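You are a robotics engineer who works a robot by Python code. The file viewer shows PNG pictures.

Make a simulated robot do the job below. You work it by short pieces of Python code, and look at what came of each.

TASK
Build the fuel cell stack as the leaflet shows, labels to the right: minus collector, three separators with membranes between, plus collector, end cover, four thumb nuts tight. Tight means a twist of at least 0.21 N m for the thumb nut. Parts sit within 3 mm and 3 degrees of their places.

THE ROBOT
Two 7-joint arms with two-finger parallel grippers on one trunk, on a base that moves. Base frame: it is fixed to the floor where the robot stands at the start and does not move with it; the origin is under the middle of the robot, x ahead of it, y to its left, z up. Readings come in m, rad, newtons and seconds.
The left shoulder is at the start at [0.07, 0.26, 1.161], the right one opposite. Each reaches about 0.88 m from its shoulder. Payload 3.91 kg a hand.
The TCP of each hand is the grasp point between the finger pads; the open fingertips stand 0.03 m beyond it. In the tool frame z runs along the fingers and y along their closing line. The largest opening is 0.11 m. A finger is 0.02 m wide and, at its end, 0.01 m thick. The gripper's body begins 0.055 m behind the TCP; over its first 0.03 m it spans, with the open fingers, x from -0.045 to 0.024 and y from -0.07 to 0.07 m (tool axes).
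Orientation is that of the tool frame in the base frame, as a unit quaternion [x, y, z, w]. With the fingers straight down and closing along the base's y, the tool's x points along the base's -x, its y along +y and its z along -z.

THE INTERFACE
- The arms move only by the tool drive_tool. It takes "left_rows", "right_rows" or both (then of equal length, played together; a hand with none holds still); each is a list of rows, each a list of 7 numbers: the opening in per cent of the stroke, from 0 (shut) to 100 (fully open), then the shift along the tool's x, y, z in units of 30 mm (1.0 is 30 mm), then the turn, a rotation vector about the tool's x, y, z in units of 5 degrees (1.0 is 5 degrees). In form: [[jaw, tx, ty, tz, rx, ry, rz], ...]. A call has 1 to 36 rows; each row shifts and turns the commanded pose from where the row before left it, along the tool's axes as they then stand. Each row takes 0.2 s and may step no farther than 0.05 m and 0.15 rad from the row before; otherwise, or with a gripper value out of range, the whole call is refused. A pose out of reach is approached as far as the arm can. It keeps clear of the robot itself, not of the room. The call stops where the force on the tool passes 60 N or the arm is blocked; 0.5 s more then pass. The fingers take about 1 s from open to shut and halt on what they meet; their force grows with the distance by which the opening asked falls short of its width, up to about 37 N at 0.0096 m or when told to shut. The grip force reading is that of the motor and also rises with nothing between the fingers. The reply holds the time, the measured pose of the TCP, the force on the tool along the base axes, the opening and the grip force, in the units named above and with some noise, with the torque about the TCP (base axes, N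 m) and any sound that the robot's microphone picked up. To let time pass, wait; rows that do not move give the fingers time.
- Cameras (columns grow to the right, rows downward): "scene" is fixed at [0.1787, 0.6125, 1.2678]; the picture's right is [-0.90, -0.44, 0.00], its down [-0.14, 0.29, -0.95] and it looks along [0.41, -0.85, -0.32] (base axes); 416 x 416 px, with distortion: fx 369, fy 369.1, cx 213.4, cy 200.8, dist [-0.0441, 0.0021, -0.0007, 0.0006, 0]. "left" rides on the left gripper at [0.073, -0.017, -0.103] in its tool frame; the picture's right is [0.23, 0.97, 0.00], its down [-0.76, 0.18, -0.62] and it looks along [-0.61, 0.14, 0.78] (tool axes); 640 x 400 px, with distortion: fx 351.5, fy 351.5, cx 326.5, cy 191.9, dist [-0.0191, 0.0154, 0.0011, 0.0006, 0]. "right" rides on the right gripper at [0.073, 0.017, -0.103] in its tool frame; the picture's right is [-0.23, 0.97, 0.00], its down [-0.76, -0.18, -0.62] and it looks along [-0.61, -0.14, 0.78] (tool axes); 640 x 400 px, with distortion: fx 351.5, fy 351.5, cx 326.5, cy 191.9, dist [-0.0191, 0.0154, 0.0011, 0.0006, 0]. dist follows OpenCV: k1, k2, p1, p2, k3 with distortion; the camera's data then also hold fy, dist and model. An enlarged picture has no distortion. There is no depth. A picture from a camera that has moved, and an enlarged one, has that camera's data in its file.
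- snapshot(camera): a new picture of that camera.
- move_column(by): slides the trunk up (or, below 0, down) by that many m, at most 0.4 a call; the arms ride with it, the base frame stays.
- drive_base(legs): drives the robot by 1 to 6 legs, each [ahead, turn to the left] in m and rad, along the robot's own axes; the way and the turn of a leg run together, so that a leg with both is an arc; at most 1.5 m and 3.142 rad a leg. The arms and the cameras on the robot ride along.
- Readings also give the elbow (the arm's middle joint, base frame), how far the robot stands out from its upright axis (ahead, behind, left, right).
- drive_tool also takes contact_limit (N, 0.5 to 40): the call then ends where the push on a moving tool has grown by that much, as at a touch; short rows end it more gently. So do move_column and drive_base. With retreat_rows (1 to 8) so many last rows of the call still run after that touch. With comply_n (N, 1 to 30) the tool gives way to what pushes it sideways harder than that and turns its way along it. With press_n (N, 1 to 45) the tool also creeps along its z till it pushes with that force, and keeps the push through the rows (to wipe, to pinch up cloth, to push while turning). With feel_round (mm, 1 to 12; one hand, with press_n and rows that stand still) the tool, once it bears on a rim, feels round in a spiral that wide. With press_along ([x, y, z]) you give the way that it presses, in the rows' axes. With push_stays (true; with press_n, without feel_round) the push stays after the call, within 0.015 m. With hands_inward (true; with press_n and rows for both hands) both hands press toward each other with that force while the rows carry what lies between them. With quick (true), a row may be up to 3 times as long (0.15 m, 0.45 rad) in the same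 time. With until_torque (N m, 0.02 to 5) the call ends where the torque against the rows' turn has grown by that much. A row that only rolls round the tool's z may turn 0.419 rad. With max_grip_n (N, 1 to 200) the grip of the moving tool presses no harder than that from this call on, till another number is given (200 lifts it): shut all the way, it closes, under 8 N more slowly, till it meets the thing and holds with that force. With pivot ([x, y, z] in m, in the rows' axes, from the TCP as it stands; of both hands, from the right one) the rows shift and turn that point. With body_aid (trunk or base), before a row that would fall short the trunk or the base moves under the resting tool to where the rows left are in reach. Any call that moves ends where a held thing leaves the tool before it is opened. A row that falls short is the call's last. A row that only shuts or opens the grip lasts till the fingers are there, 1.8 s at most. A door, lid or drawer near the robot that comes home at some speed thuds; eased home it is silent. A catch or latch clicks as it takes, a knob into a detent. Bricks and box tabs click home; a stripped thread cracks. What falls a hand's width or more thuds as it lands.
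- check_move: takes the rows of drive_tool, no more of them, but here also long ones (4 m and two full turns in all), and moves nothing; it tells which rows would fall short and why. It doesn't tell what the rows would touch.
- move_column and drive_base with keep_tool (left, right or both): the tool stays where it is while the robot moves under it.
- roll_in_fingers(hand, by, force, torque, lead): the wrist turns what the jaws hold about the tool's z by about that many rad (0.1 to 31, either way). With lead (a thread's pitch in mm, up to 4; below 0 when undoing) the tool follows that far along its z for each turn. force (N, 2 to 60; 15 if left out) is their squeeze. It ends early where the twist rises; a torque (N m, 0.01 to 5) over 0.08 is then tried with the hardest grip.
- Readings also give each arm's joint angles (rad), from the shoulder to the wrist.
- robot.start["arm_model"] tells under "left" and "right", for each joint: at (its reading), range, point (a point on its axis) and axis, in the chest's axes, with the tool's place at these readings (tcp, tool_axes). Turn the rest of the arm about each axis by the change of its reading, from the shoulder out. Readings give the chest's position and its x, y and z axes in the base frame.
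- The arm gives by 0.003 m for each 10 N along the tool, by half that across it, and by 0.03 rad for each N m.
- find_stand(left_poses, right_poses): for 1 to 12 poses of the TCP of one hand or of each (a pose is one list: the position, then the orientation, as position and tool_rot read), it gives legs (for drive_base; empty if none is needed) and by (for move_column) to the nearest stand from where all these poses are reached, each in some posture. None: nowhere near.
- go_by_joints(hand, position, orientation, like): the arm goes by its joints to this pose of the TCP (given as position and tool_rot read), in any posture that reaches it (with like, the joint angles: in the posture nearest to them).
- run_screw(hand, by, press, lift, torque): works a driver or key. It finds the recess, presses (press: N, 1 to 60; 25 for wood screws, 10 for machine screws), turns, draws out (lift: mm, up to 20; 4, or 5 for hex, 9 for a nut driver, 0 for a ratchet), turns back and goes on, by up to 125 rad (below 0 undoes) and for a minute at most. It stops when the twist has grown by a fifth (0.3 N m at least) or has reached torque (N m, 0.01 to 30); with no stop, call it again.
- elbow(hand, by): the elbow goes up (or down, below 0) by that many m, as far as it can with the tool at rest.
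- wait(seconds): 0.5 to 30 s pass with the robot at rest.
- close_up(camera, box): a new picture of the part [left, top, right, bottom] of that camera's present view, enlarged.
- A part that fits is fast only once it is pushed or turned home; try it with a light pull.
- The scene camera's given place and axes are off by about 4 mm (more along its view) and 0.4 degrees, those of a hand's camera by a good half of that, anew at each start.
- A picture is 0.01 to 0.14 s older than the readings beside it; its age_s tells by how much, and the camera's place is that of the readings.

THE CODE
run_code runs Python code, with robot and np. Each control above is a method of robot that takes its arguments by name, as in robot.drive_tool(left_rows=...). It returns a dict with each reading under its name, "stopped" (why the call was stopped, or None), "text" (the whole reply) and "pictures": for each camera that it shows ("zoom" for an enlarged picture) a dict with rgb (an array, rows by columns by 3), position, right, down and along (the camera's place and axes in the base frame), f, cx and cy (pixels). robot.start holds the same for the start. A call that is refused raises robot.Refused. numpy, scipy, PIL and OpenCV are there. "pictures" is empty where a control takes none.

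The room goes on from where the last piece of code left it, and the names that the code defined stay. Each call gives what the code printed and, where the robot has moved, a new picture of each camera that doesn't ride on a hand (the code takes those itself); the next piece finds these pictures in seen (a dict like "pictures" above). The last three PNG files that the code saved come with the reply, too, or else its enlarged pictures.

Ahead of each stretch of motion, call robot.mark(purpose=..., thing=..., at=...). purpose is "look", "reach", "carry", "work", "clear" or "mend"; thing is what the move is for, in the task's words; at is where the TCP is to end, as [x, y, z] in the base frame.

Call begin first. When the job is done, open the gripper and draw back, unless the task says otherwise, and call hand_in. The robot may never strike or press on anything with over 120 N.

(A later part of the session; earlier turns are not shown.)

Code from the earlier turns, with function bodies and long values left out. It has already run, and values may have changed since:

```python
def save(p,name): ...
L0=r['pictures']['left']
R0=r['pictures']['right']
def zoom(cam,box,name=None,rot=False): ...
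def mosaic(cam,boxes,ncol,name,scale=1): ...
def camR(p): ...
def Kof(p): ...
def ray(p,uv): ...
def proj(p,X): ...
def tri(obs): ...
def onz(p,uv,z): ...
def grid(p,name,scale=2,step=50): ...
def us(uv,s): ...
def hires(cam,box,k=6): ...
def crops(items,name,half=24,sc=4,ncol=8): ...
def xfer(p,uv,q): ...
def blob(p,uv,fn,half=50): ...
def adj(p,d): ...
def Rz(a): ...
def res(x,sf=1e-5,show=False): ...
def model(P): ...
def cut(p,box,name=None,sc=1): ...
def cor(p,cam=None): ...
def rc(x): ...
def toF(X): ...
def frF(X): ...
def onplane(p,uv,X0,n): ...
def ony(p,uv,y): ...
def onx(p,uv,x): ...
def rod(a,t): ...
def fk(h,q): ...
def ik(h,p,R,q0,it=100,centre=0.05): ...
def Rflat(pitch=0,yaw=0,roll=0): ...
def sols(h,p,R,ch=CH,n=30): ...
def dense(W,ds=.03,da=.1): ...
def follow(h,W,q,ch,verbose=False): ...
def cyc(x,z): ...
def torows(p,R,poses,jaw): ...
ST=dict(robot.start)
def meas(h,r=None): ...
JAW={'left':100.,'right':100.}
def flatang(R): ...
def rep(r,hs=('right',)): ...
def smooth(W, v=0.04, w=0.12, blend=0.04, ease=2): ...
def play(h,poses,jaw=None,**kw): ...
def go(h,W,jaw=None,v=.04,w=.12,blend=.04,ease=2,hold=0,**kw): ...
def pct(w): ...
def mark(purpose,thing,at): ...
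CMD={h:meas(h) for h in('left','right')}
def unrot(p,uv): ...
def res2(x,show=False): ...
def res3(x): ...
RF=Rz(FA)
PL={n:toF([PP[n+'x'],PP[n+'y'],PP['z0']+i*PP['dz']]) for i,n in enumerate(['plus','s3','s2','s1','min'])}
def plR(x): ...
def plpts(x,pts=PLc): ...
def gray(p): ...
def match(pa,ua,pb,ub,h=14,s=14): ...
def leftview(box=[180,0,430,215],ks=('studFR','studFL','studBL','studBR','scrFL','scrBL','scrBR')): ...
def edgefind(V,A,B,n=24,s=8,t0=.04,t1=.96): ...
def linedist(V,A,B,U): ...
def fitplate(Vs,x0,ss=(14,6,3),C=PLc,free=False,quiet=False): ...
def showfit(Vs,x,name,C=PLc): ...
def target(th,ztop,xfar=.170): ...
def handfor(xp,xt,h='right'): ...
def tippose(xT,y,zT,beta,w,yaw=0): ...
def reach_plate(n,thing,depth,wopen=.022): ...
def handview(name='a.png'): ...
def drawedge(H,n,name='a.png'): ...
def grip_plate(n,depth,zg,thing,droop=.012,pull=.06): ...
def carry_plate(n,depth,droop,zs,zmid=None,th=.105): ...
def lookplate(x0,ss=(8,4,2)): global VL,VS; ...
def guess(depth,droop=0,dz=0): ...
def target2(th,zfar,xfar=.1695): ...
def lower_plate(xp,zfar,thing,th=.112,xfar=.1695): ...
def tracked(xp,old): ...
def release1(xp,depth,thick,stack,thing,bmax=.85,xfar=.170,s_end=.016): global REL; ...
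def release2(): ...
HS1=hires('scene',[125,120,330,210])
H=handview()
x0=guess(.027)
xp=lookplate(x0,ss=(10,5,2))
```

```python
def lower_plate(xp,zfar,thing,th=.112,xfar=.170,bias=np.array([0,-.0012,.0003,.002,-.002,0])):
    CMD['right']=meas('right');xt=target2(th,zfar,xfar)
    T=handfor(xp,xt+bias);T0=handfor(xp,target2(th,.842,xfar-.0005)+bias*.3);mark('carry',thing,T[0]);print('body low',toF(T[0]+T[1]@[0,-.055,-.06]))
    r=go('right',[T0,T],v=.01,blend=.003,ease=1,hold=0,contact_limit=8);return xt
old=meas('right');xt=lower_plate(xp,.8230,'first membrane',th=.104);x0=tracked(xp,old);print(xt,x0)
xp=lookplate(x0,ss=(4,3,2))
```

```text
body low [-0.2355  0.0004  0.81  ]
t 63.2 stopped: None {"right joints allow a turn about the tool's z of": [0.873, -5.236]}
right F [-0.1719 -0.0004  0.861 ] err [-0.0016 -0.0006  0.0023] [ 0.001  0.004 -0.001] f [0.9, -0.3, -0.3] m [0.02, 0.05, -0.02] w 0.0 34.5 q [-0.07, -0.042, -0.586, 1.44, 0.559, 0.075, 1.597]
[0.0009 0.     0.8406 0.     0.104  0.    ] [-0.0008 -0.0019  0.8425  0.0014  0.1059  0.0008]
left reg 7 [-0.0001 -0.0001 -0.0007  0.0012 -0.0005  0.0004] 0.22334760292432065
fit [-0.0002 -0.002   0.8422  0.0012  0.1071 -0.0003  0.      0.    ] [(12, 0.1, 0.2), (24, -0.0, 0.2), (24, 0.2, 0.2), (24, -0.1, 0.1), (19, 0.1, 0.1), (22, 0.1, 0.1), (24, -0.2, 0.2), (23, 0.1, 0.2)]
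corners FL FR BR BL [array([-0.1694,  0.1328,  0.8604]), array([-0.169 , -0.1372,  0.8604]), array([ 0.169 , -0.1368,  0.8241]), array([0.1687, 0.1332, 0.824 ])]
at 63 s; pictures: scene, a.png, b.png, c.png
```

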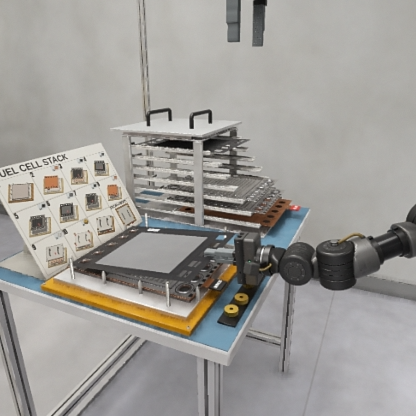

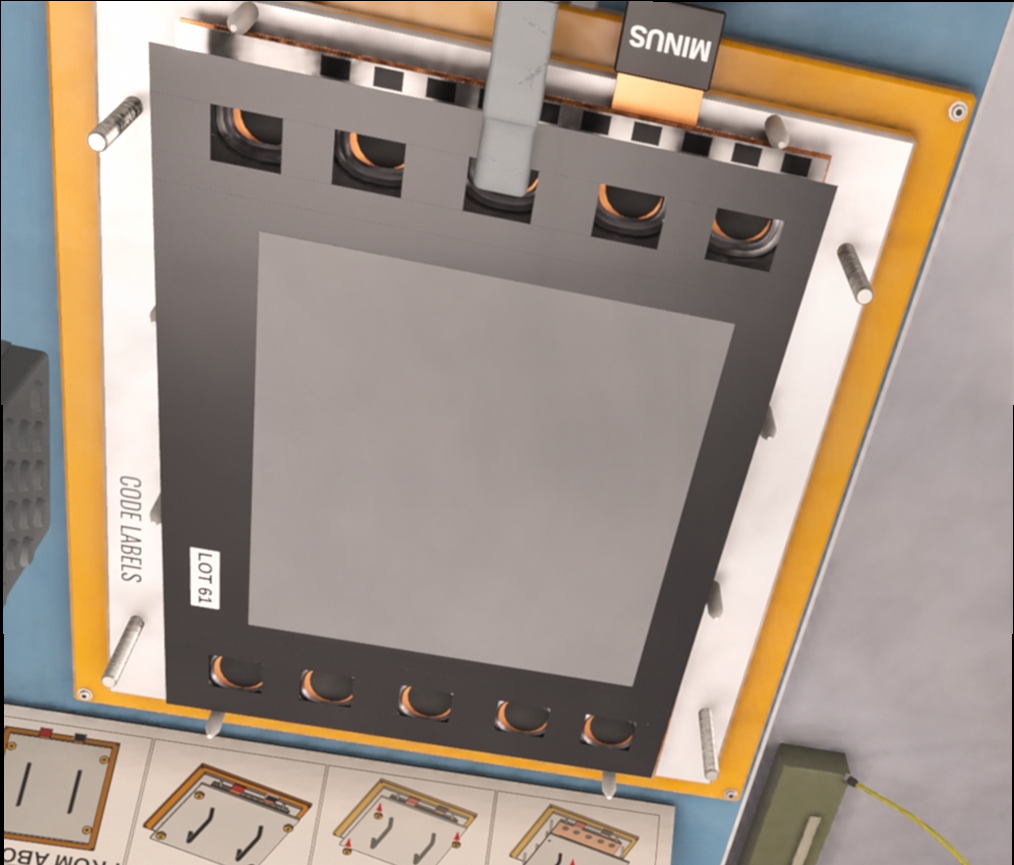

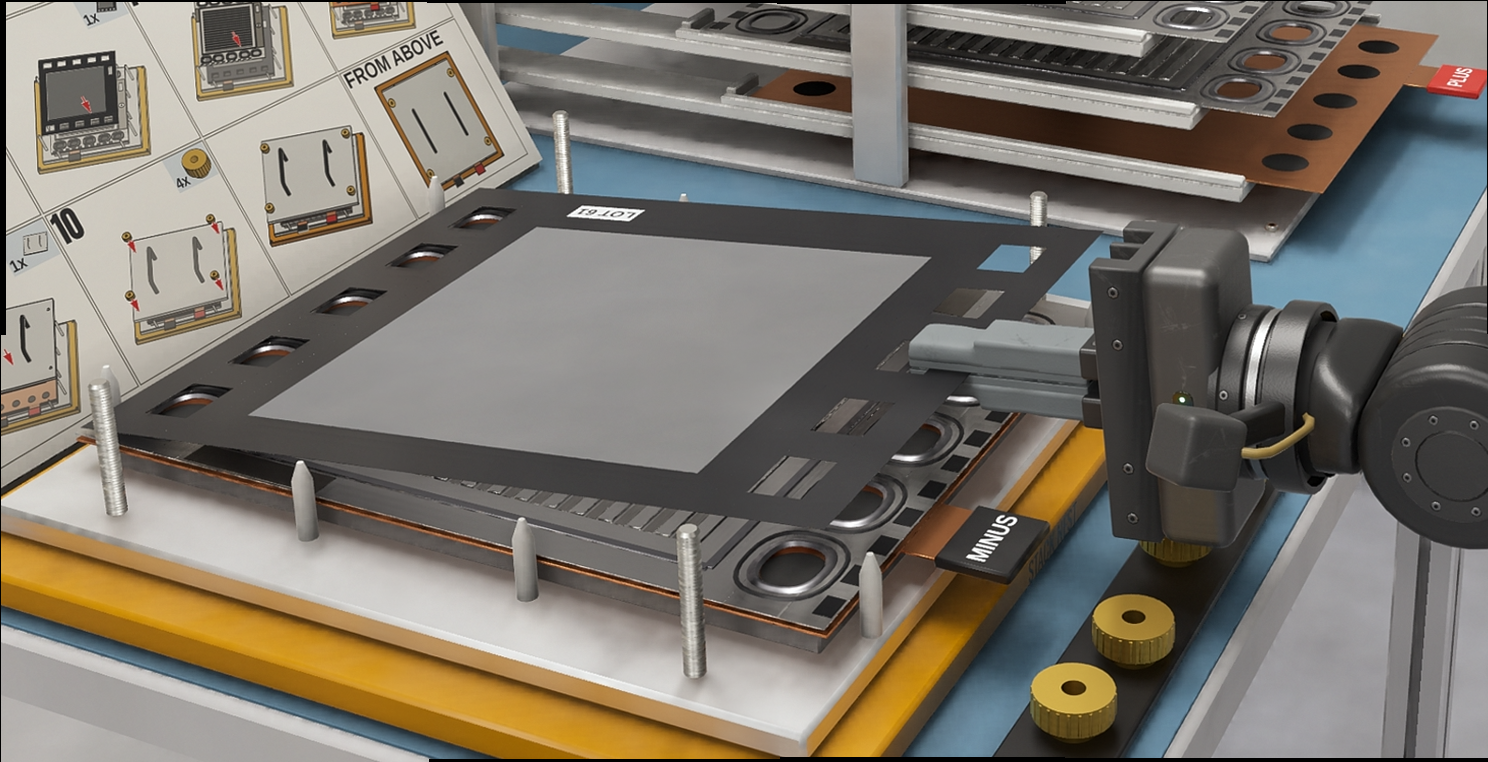

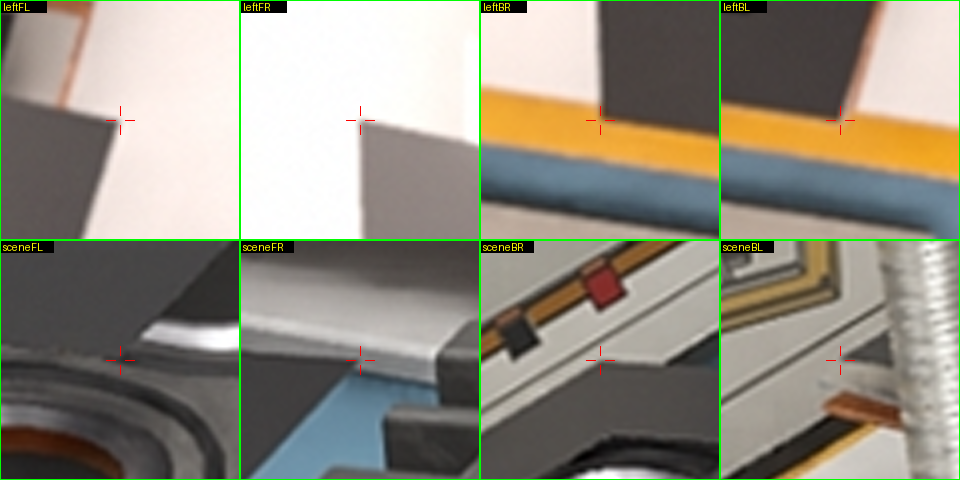

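```python
poses,jw=release1(xp+[0,-.0009,0,0,0,0],.0275,.0004,.8224,'first membrane',xfar=.1698)
for (p,R),j in zip(poses,jw): print(toF(p),toF(p+R@[0,-j*.0011/2,.03]),toF(p+R@[0,-.055,-.055]),flatang(R)[1].round(2),round(j,1))
r=play('right',poses,jw)
xp=lookplate(target2(.067,.8228,.1706),ss=(7,4,2))
```

```text
E [-0.1685  0.0022  0.8605] [0.001  0.0026 0.    ] {'y': np.float64(0.0022477063106131944), 'zT': 0.8329, 'w': 0.0275, 'b': 0.85, 'stack': 0.8224, 'xT': np.float64(-0.15936310057800276), 'dx': np.float64(-0.0002707959158642359)}
[-0.171   0.0023  0.861 ] [-0.1412  0.0021  0.8579] [-0.2314  0.0026  0.812 ] 0.1 0.0
[-0.171   0.0023  0.861 ] [-0.1418  0.0021  0.8514] [-0.2314  0.0026  0.812 ] 0.1 11.8
[-0.1698  0.0022  0.8625] [-0.1424  0.0022  0.8476] [-0.2358  0.0022  0.8213] 0.23 15.1
[-0.1681  0.0022  0.8637] [-0.1434  0.0022  0.8439] [-0.2387  0.0022  0.831 ] 0.35 18.4
[-0.1661  0.0022  0.8647] [-0.1448  0.0022  0.8404] [-0.2401  0.0022  0.8408] 0.47 21.7
[-0.1637  0.0022  0.8653] [-0.1466  0.0022  0.837 ] [-0.2401  0.0022  0.8507] 0.6 25.0
[-0.1622  0.0022  0.864 ] [-0.1487  0.0022  0.8339] [-0.2398  0.0022  0.8589] 0.72 25.0
[-0.1654  0.0022  0.8641] [-0.1547  0.0022  0.8329] [-0.2431  0.0022  0.866 ] 0.81 25.0
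[-0.1688  0.0022  0.8645] [-0.1594  0.0022  0.8329] [-0.2465  0.0022  0.8695] 0.85 25.0
t 65.6 stopped: None {"right joints allow a turn about the tool's z of": [0.0, -6.283]}
right F [-0.1695  0.0016  0.8625] err [-0.0006 -0.0006 -0.002 ] [-0.003 -0.005  0.005] f [-0.6, 0.5, -1.4] m [0.02, -0.05, 0.02] w 0.0272 0.3 q [0.061, -0.14, -0.527, 1.689, 0.768, -0.988, 1.213]
left reg 7 [-0.0001 -0.     -0.0007  0.0011 -0.0005  0.0004] 0.2715195104655663
fit [ 0.0011  0.0003  0.8321  0.0006  0.0539 -0.      0.      0.    ] [(20, 0.1, 0.1), (23, -0.0, 0.1), (24, 0.2, 0.2), (23, -0.0, 0.1), (17, 0.2, 0.4), (21, 0.0, 0.1), (24, -0.1, 0.1), (22, 0.1, 0.2)]
corners FL FR BR BL [array([-0.1687,  0.1352,  0.8413]), array([-0.1686, -0.1348,  0.8413]), array([ 0.1709, -0.1346,  0.8229]), array([0.1708, 0.1354, 0.8229])]
at 66 s; pictures: scene, a.png, b.png, c.png
```

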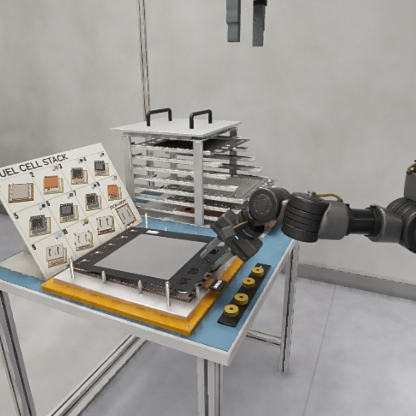

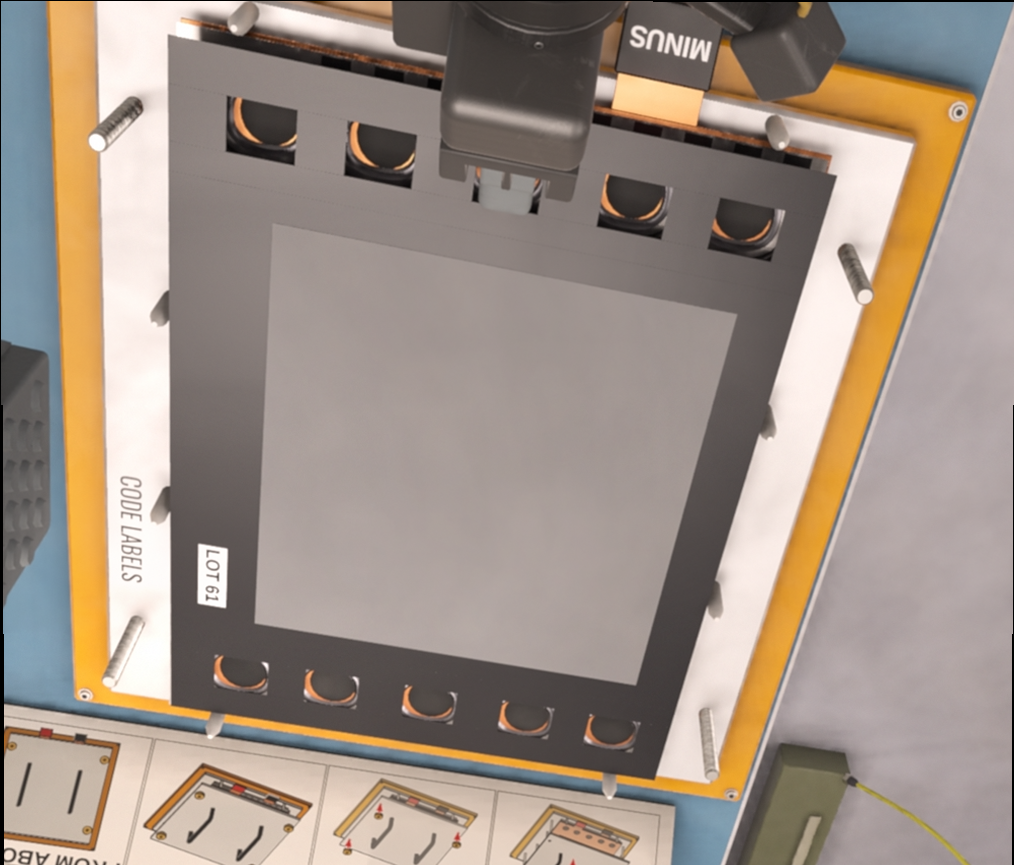

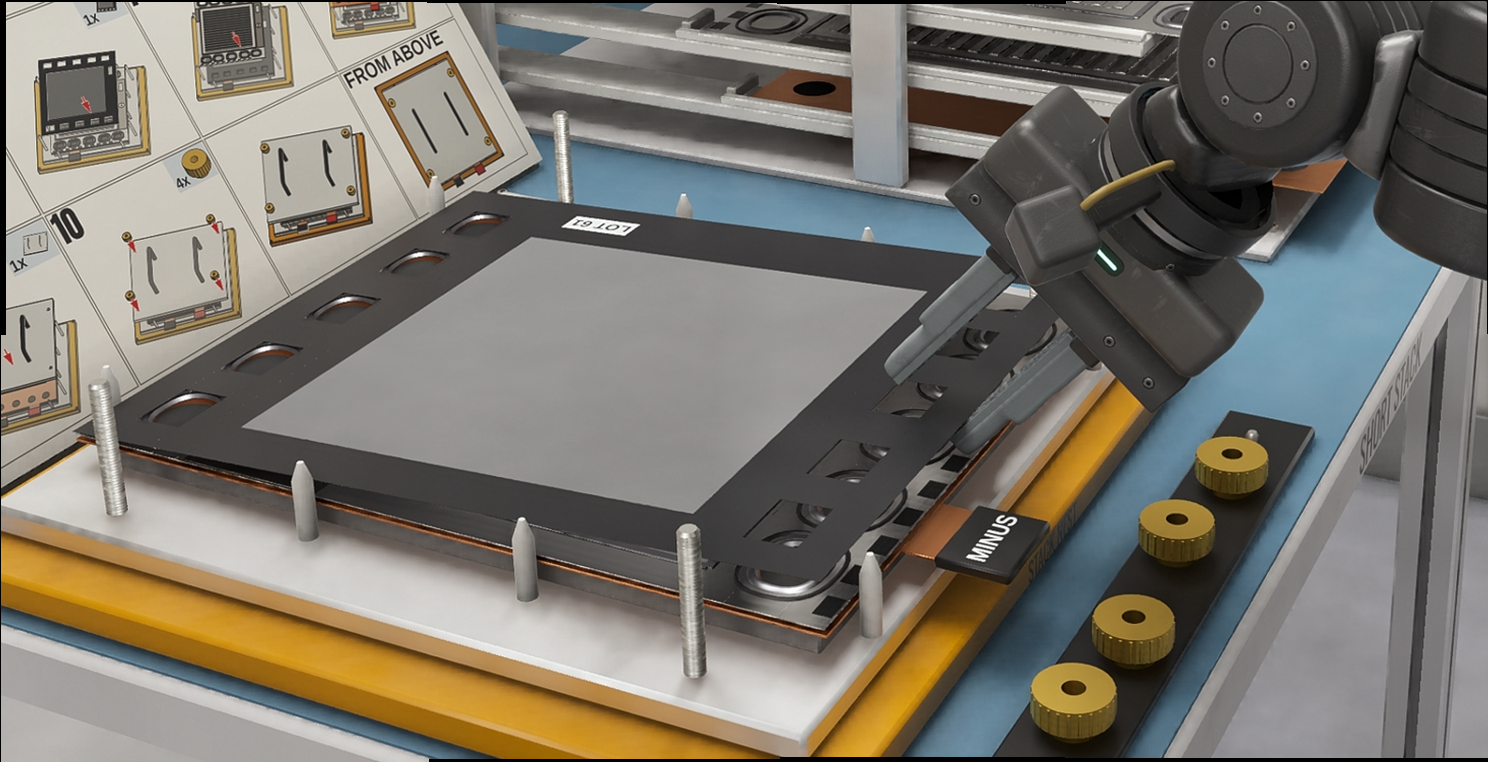

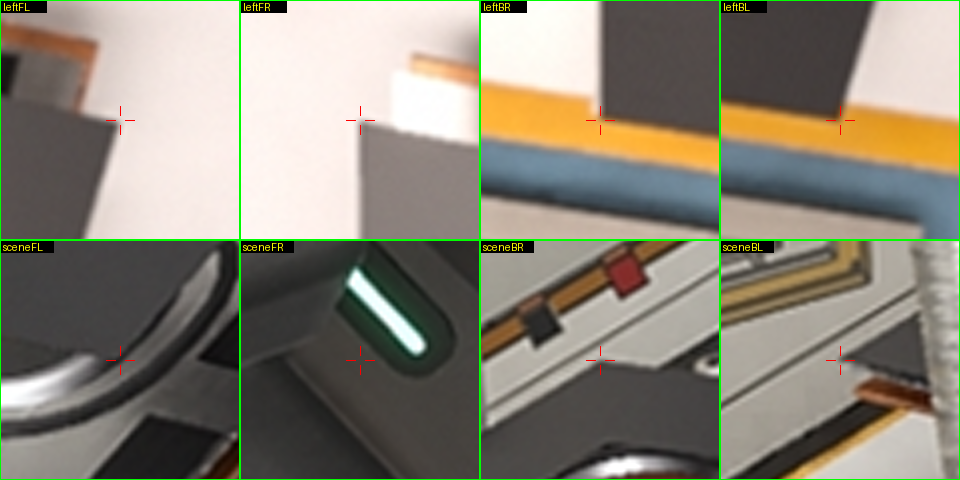

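```python
def okplate(xp,z): return abs(xp[0])<.002 and abs(xp[1])<.002 and abs(xp[2]-z)<.0012 and np.abs(xp[3:]).max()<.008
REL['zT']+=.0015
poses=release2();mark('clear','first membrane',poses[-1][0]);r=play('right',poses)
xp=lookplate(target2(0,.8229,.1708),ss=(3,2,2))
if okplate(xp,.8229):
    PL['s2'][2]+=.0015;PL['s3'][2]+=.0015
    r=reach_plate('s2','second separator',.028,.022);print(flatang(meas('right')[1]))
    H=handview('c.png');drawedge(H,'s2','c.png')
```

```text
t 67.2 stopped: None {"right joints allow a turn about the tool's z of": [0.0, -6.283]}
right F [-0.2023  0.0005  0.8687] err [-0.0013 -0.0018  0.0001] [-0.001  0.     0.002] f [-0.5, 0.9, -0.6] m [-0.03, 0.01, 0.0] w 0.0272 0.1 q [-0.017, -0.112, -0.59, 1.794, 0.85, -0.955, 1.173]
left reg 7 [-0.0002 -0.0001 -0.0009  0.0011 -0.0004  0.0004] 0.3251079550665281
fit [ 0.0008  0.0005  0.8225 -0.0005 -0.0021 -0.0026  0.      0.    ] [(22, 0.1, 0.2), (24, -0.2, 0.2), (24, 0.3, 0.3), (24, -0.1, 0.1), (20, 0.1, 0.4), (23, 0.2, 0.4), (24, 0.0, 0.2), (20, 0.5, 0.6)]
corners FL FR BR BL [array([-0.1691,  0.1356,  0.8218]), array([-0.1693, -0.1344,  0.8225]), array([ 0.1707, -0.1346,  0.8232]), array([0.1709, 0.1354, 0.8225])]
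t 71.6 stopped: None {"right joints allow a turn about the tool's z of": [2.443, -6.283]}
right F [-0.1649 -0.4608  0.8876] err [ 0.001   0.0009 -0.0007] [-0.004  0.006  0.002] f [0.2, -0.5, -0.4] m [0.02, 0.03, 0.03] w 0.0208 0.1 q [-0.026, 0.675, -0.213, 1.14, 0.22, 0.463, 2.334]
[ 0.0024  0.0061 -0.0039]
at 72 s; pictures: scene, a.png, b.png, c.png
```

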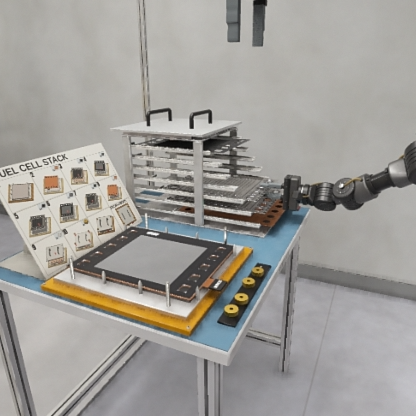

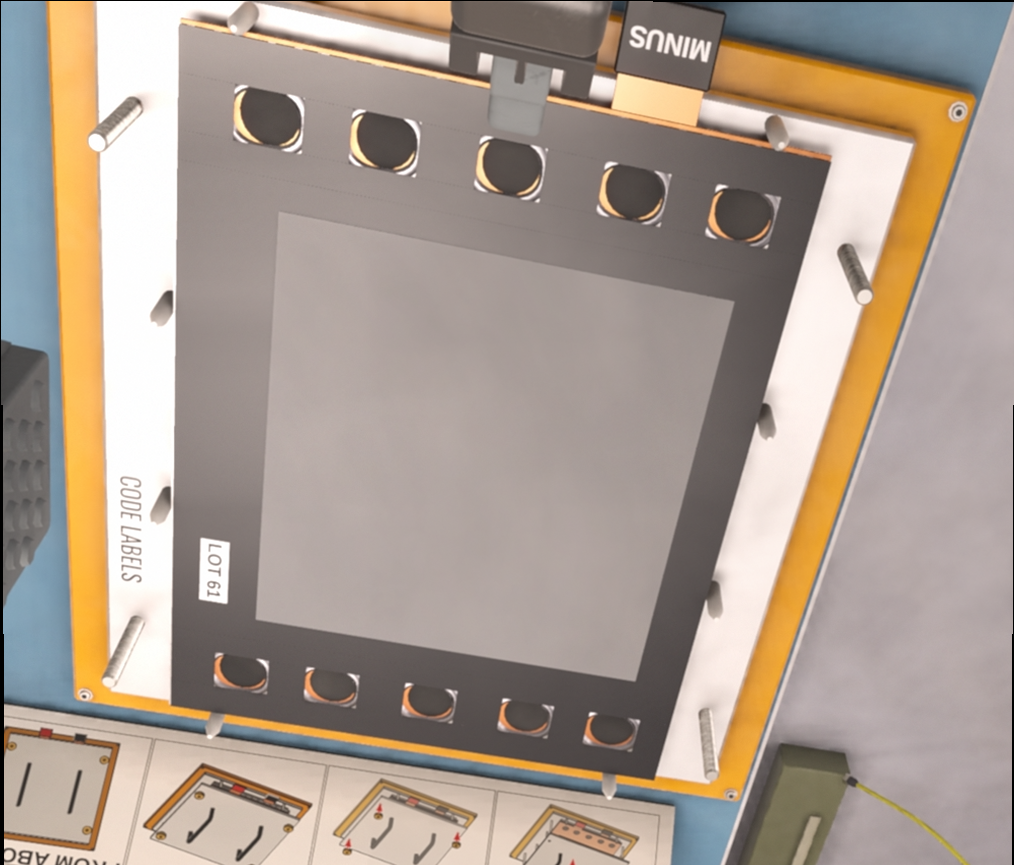

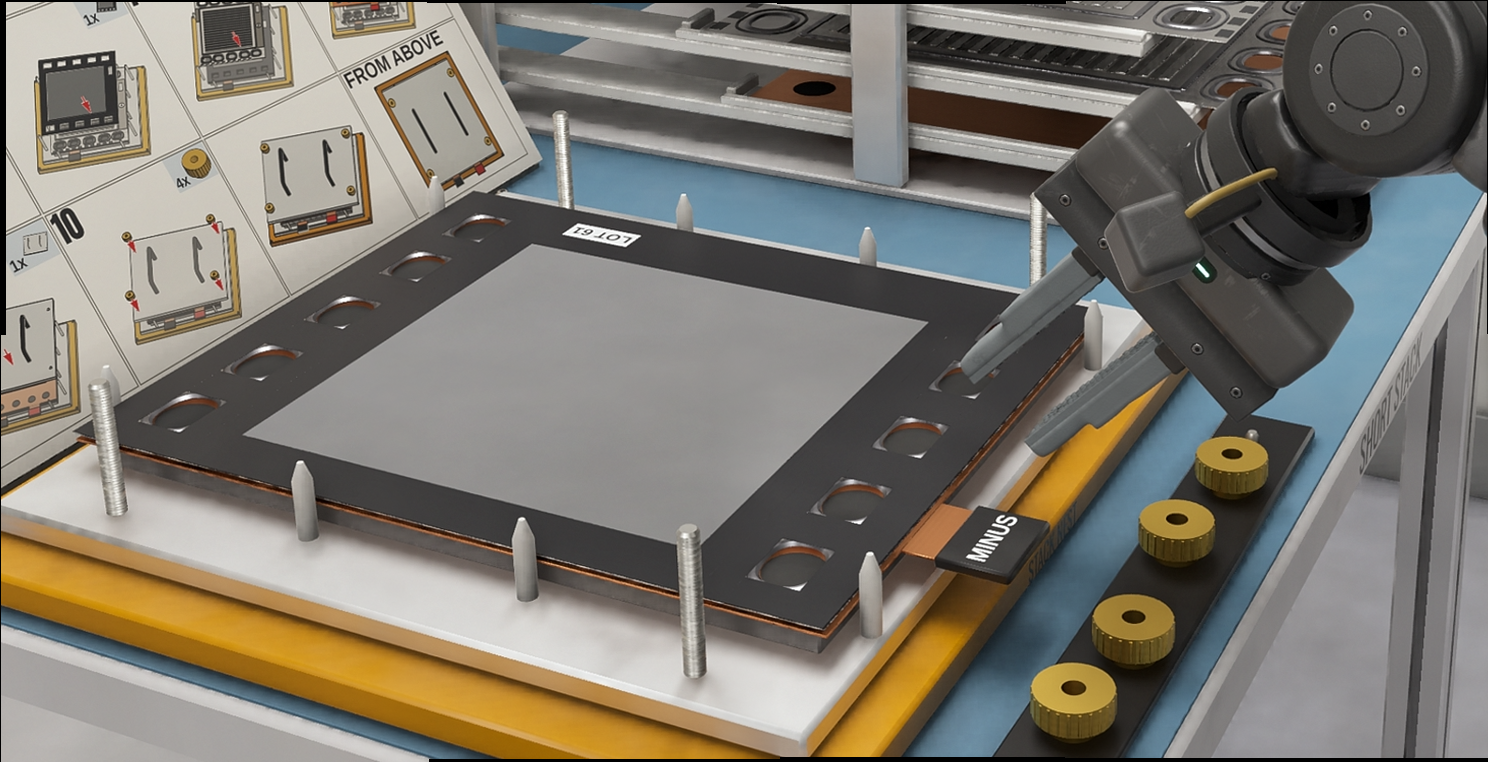

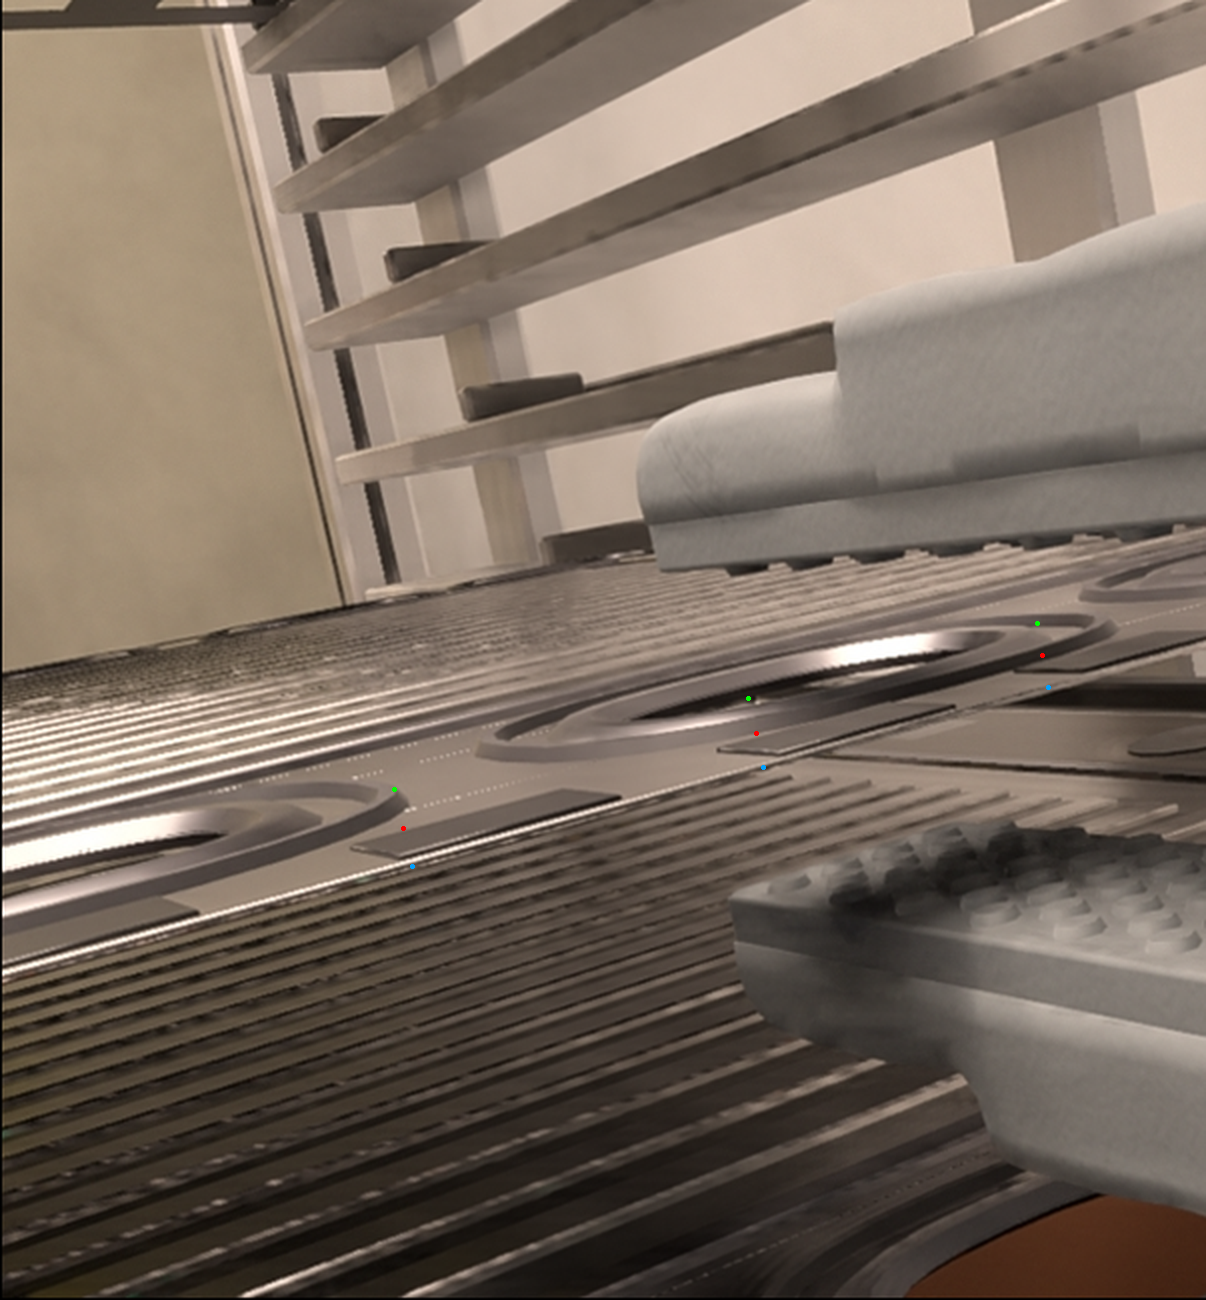

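```python
def grip_here(n,thing,dz=0,droop=.008,pull=.07):
    CMD['right']=meas('right');p,R=CMD['right'];p=p+[0,0,dz]
    r=play('right',[(p,R)]*(2 if dz else 1),[JAW['right'],0] if dz else [0]);p=meas('right')[0]
    depth=toF(p)[0]-PL[n][0]+.03;print('depth',depth)
    if ST['right_width']>.005 or r['stopped']: return None
    mark('carry',thing,frF([-.17,0,.86]))
    r=go('right',[(p+RF@[-pull,0,.003],Rflat(-droop-.008))],v=.025,ease=1,hold=0);print(flatang(meas('right')[1]));return depth
dep=grip_here('s2','second separator')
if dep and ST['right_moment'][1]>.17 and .001<ST['right_width']<.003:
    r=carry_plate('s2',dep,.004,.8229);x0=guess(dep,.004);print(x0)
    xp=lookplate(x0,ss=(10,5,2))
```

```text
t 72.3 stopped: None {'left_mean force': [-0.19, -0.13, 0.12], 'right_mean force': [0.1, -0.27, 1.74], "right joints allow a turn about the tool's z of": [2.443, -6.283]}
right F [-0.1651 -0.4609  0.8866] err [-0.0002 -0.0001 -0.001 ] [ 0.002 -0.008  0.002] f [-1.2, -0.6, 3.4] m [-0.02, 0.1, 0.0] w 0.0021 36.6 q [-0.023, 0.672, -0.211, 1.133, 0.222, 0.473, 2.337]
depth 0.02885569474286026
t 74.2 stopped: None {"right joints allow a turn about the tool's z of": [1.745, -6.109]}
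right F [-0.2363 -0.4623  0.8883] err [-0.0011 -0.0014 -0.0013] [-0.    -0.002 -0.002] f [-0.6, 0.2, -1.0] m [-0.01, 0.26, 0.03] w 0.0021 37.5 q [-0.243, 0.707, -0.161, 1.288, 0.335, 0.487, 2.384]
[-0.0016 -0.018  -0.0003]
27 every row is in reach
t 80.1 stopped: None {"right joints allow a turn about the tool's z of": [0.524, -5.061]}
right F [-0.1687  0.0033  0.885 ] err [ 0.0034  0.0024 -0.0008] [ 0.003  0.004 -0.001] f [0.1, 0.6, -1.1] m [-0.01, 0.3, 0.01] w 0.0021 36.6 q [-0.11, -0.093, -0.496, 1.545, 0.461, 0.024, 1.489]
[ 0.0015  0.0032  0.8671 -0.0004  0.109   0.0029]
left reg 7 [-0.0002  0.0001 -0.0007  0.0011 -0.0005  0.0004] 0.2103529080326325
fit [-0.0006  0.0012  0.8684 -0.0037  0.1082  0.0016  0.      0.    ] [(21, 0.1, 0.1), (19, 0.4, 0.4), (21, -0.1, 0.4), (24, 0.2, 0.6), (16, -0.0, 0.2), (23, -0.1, 0.4), (20, 0.1, 0.2), (24, 0.1, 0.1)]
corners FL FR BR BL [array([-0.1691,  0.1369,  0.8869]), array([-0.1701, -0.1331,  0.8865]), array([ 0.1679, -0.1344,  0.8498]), array([0.1689, 0.1356, 0.8502])]
at 80 s; pictures: scene, a.png, b.png, c.png
```

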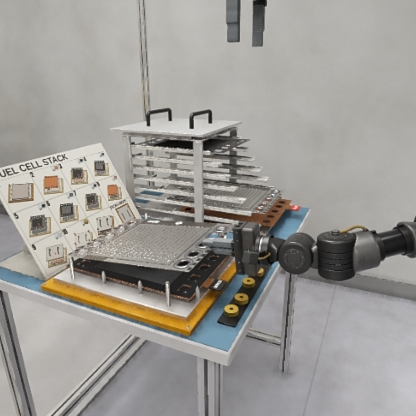

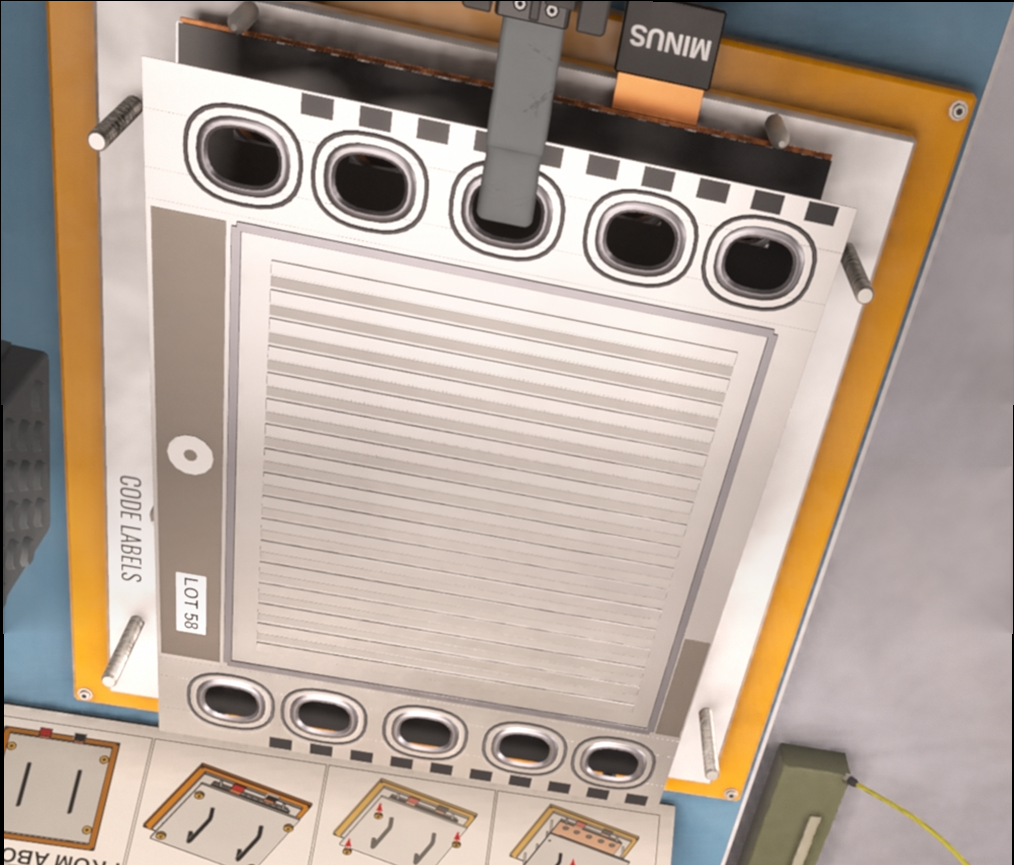

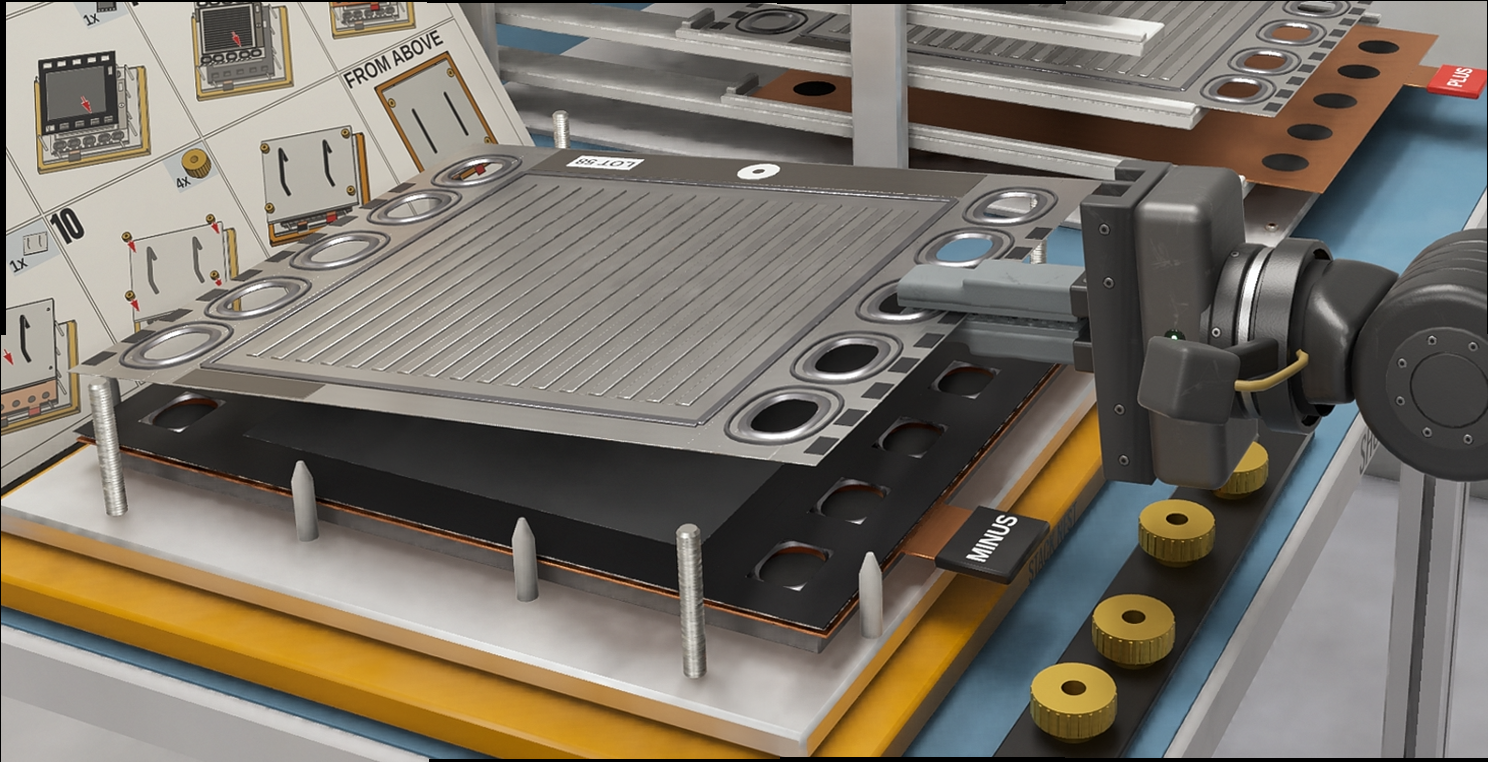

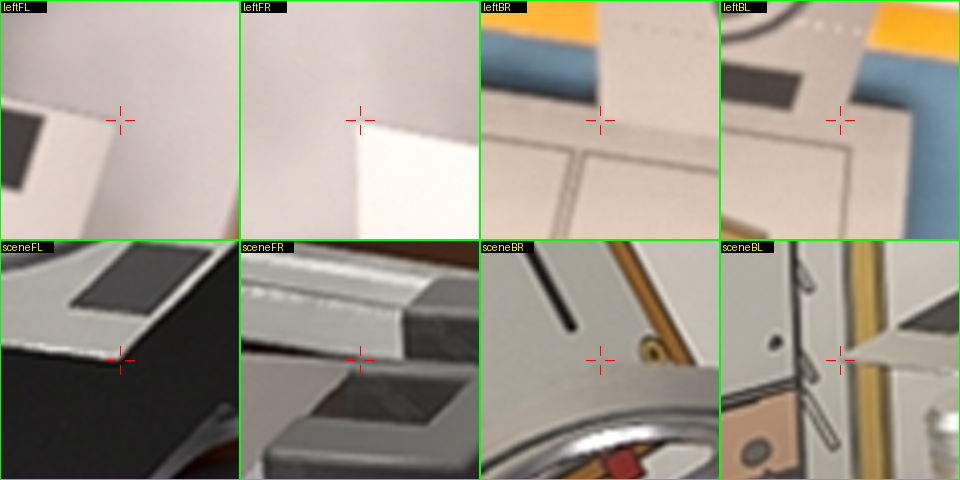

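```python
def place_plate(xp,dep,thick,stack,thing,th=.104,bias=np.array([0,0,0,.001,-.002,0]),dy=-.0007):
    old=meas('right');xt=lower_plate(xp,stack+thick/2+.0004,thing,th=th,bias=bias);x0=tracked(xp,old);print(xt,x0)
    if ST['stopped']: return None
    xp=lookplate(x0,ss=(4,3,2));P=np.array([toF(a) for a in plpts(xp)])
    if np.abs(xp[:3]-x0[:3]).max()>.002 or P[2:,2].max()>stack+.006 or abs(xp[1])>.003: print('check');return None
    poses,jw=release1(xp+[0,dy,0,0,0,0],dep,thick,stack+.0005,thing,xfar=.1698)
    r=play('right',poses,jw);p,R=meas('right');tp=toF(p+R@[0,-ST['right_width']/2,.03]);ze=tp[2]+(tp[0]+.1685-REL['dx'])*np.tan(REL['b'])
    REL['zT']-=np.clip((p-CMD['right'][0])[2],-.002,.002)*.7
    return lookplate(target2((ze-stack)/.34,stack+thick/2,.1708),ss=(7,4,2))
xq=place_plate(xp,.030,.0023,.8229,'second separator')
```

```text
body low [-0.2325  0.0011  0.8089]
t 81.5 stopped: None {"right joints allow a turn about the tool's z of": [0.524, -5.236]}
right F [-0.1691  0.0005  0.8623] err [-0.0018 -0.0008  0.0046] [ 0.002 -0.006 -0.005] f [0.5, -0.5, -2.0] m [0.0, 0.25, -0.01] w 0.0021 36.7 q [-0.087, -0.084, -0.506, 1.436, 0.475, 0.11, 1.548]
[0.0009 0.     0.8421 0.     0.104  0.    ] [-0.0008 -0.0016  0.8477 -0.0037  0.0962  0.0014]
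left reg 7 [-0.0001  0.0001 -0.0006  0.0008 -0.0004  0.0004] 0.25483900848644225
fit [ 0.0005 -0.0006  0.8449 -0.0026  0.0972  0.003   0.      0.    ] [(22, 0.2, 0.2), (23, 0.2, 0.2), (24, 0.5, 0.5), (18, 0.4, 0.5), (20, -0.4, 0.4), (24, -0.4, 0.4), (23, 0.2, 0.4), (24, 0.1, 0.1)]
corners FL FR BR BL [array([-0.1684,  0.1349,  0.8617]), array([-0.1691, -0.1351,  0.8609]), array([ 0.1693, -0.136 ,  0.828 ]), array([0.17  , 0.134 , 0.8288])]
check
at 82 s; pictures: scene, a.png, b.png, c.png
```

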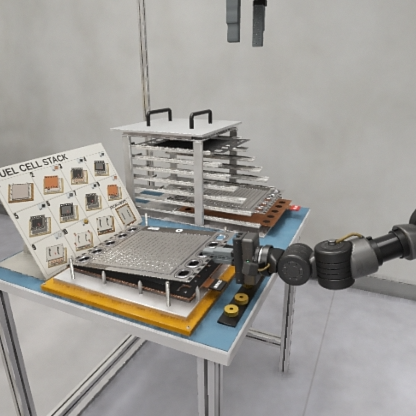

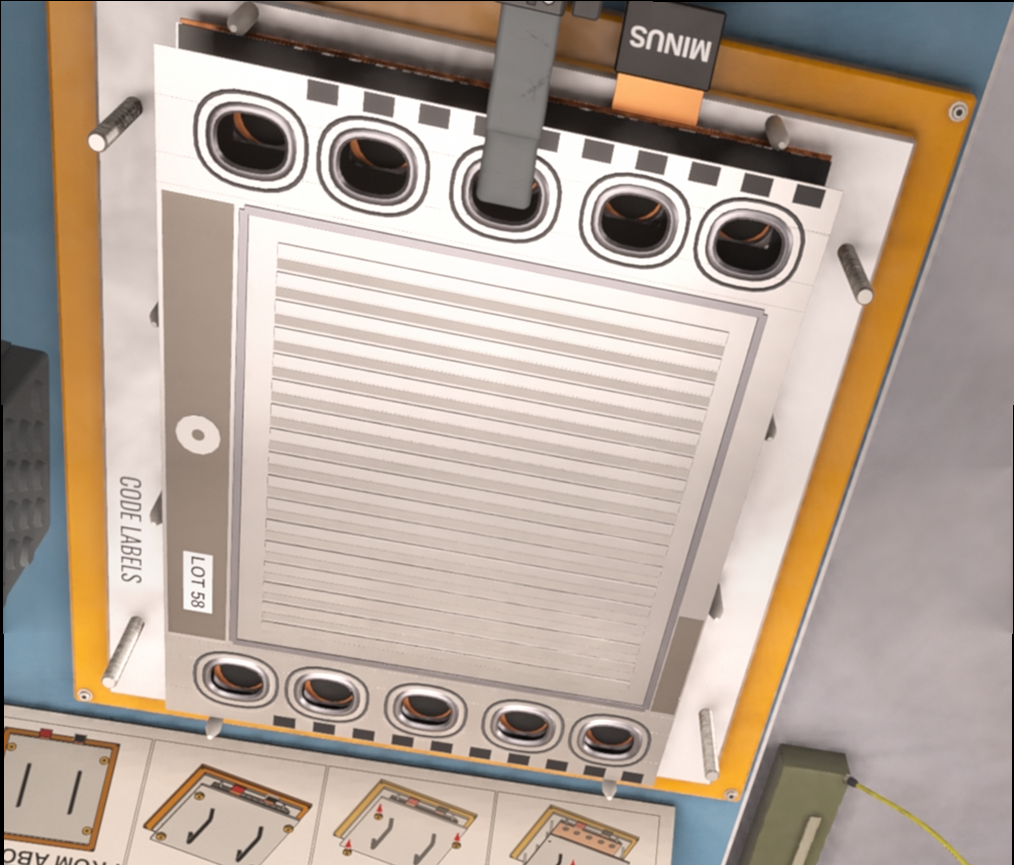

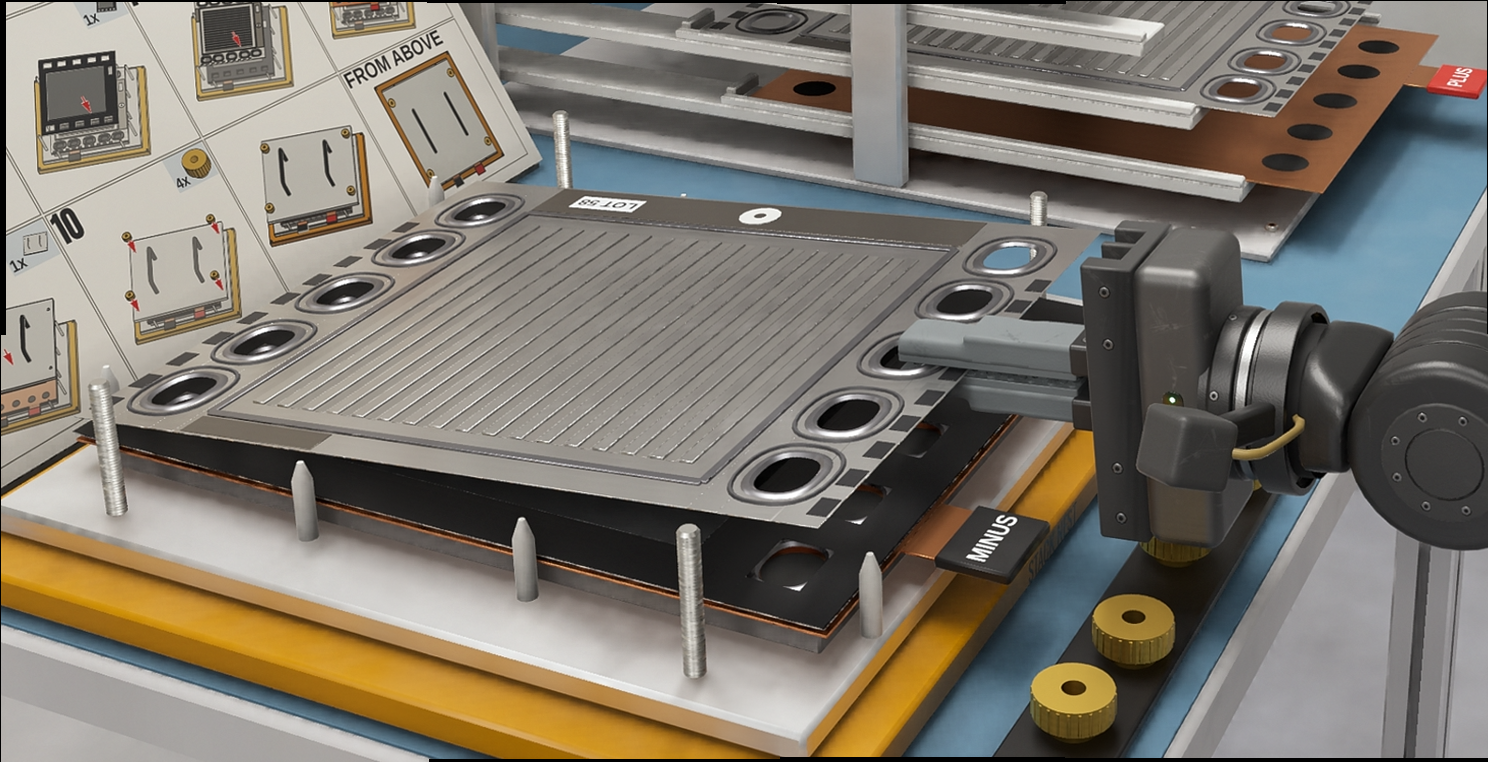

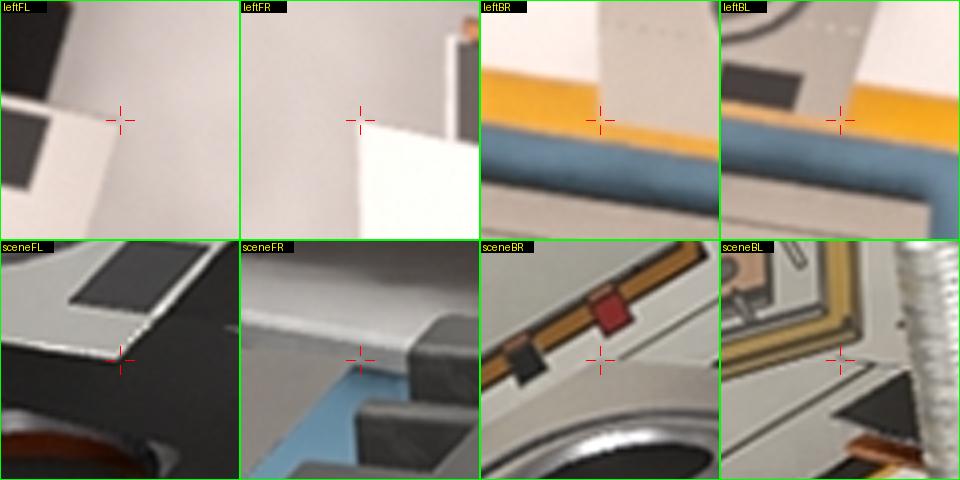

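```python
CT={}
for h,P_ in (('left',L0),('right',R0)):
    p,R=meas(h,robot.start);CT[h]=(R.T@(np.array(P_['position'])-p),R.T@camR(P_).T);print(h,CT[h][0],CT[h][1].T)
def fresh(h,n=1):
    P_=robot.snapshot(camera=h)['pictures'][h];R=camR(P_).T@CT[h][1].T;p=np.array(P_['position'])-R@CT[h][0];return p,R
p,R=fresh('right');print(toF(p),flatang(R),toF(meas('right')[0]),flatang(meas('right')[1]))
p,R=fresh('right');print(toF(p),flatang(R))
print(fresh('left'),meas('left'))
```

```text
left [ 0.073  -0.0165 -0.1003] [[ 0.2267  0.974   0.    ]
 [-0.7608  0.1771 -0.6244]
 [-0.6081  0.1415  0.7811]]
right [ 0.073   0.0196 -0.1023] [[-0.2265  0.974  -0.0007]
 [-0.763  -0.1779 -0.6214]
 [-0.6054 -0.1402  0.7835]]
[-0.1697  0.0008  0.8578] [-0.0031  0.0939  0.0022] [-0.1691  0.0005  0.8623] [-0.0005  0.093   0.0026]
[-0.1697  0.0008  0.8578] [-0.0031  0.0939  0.0022]
(array([ 0.4508, -0.076 ,  1.3449]), array([[-1.    , -0.0012, -0.0027],
       [-0.0012,  1.    ,  0.0006],
       [ 0.0027,  0.0006, -1.    ]])) (array([ 0.4515, -0.0755,  1.3433]), array([[-1.   , -0.002, -0.004],
       [-0.002,  1.   , -0.   ],
       [ 0.004,  0.   , -1.   ]]))
at 82 s; pictures: none, as the robot has not moved
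```

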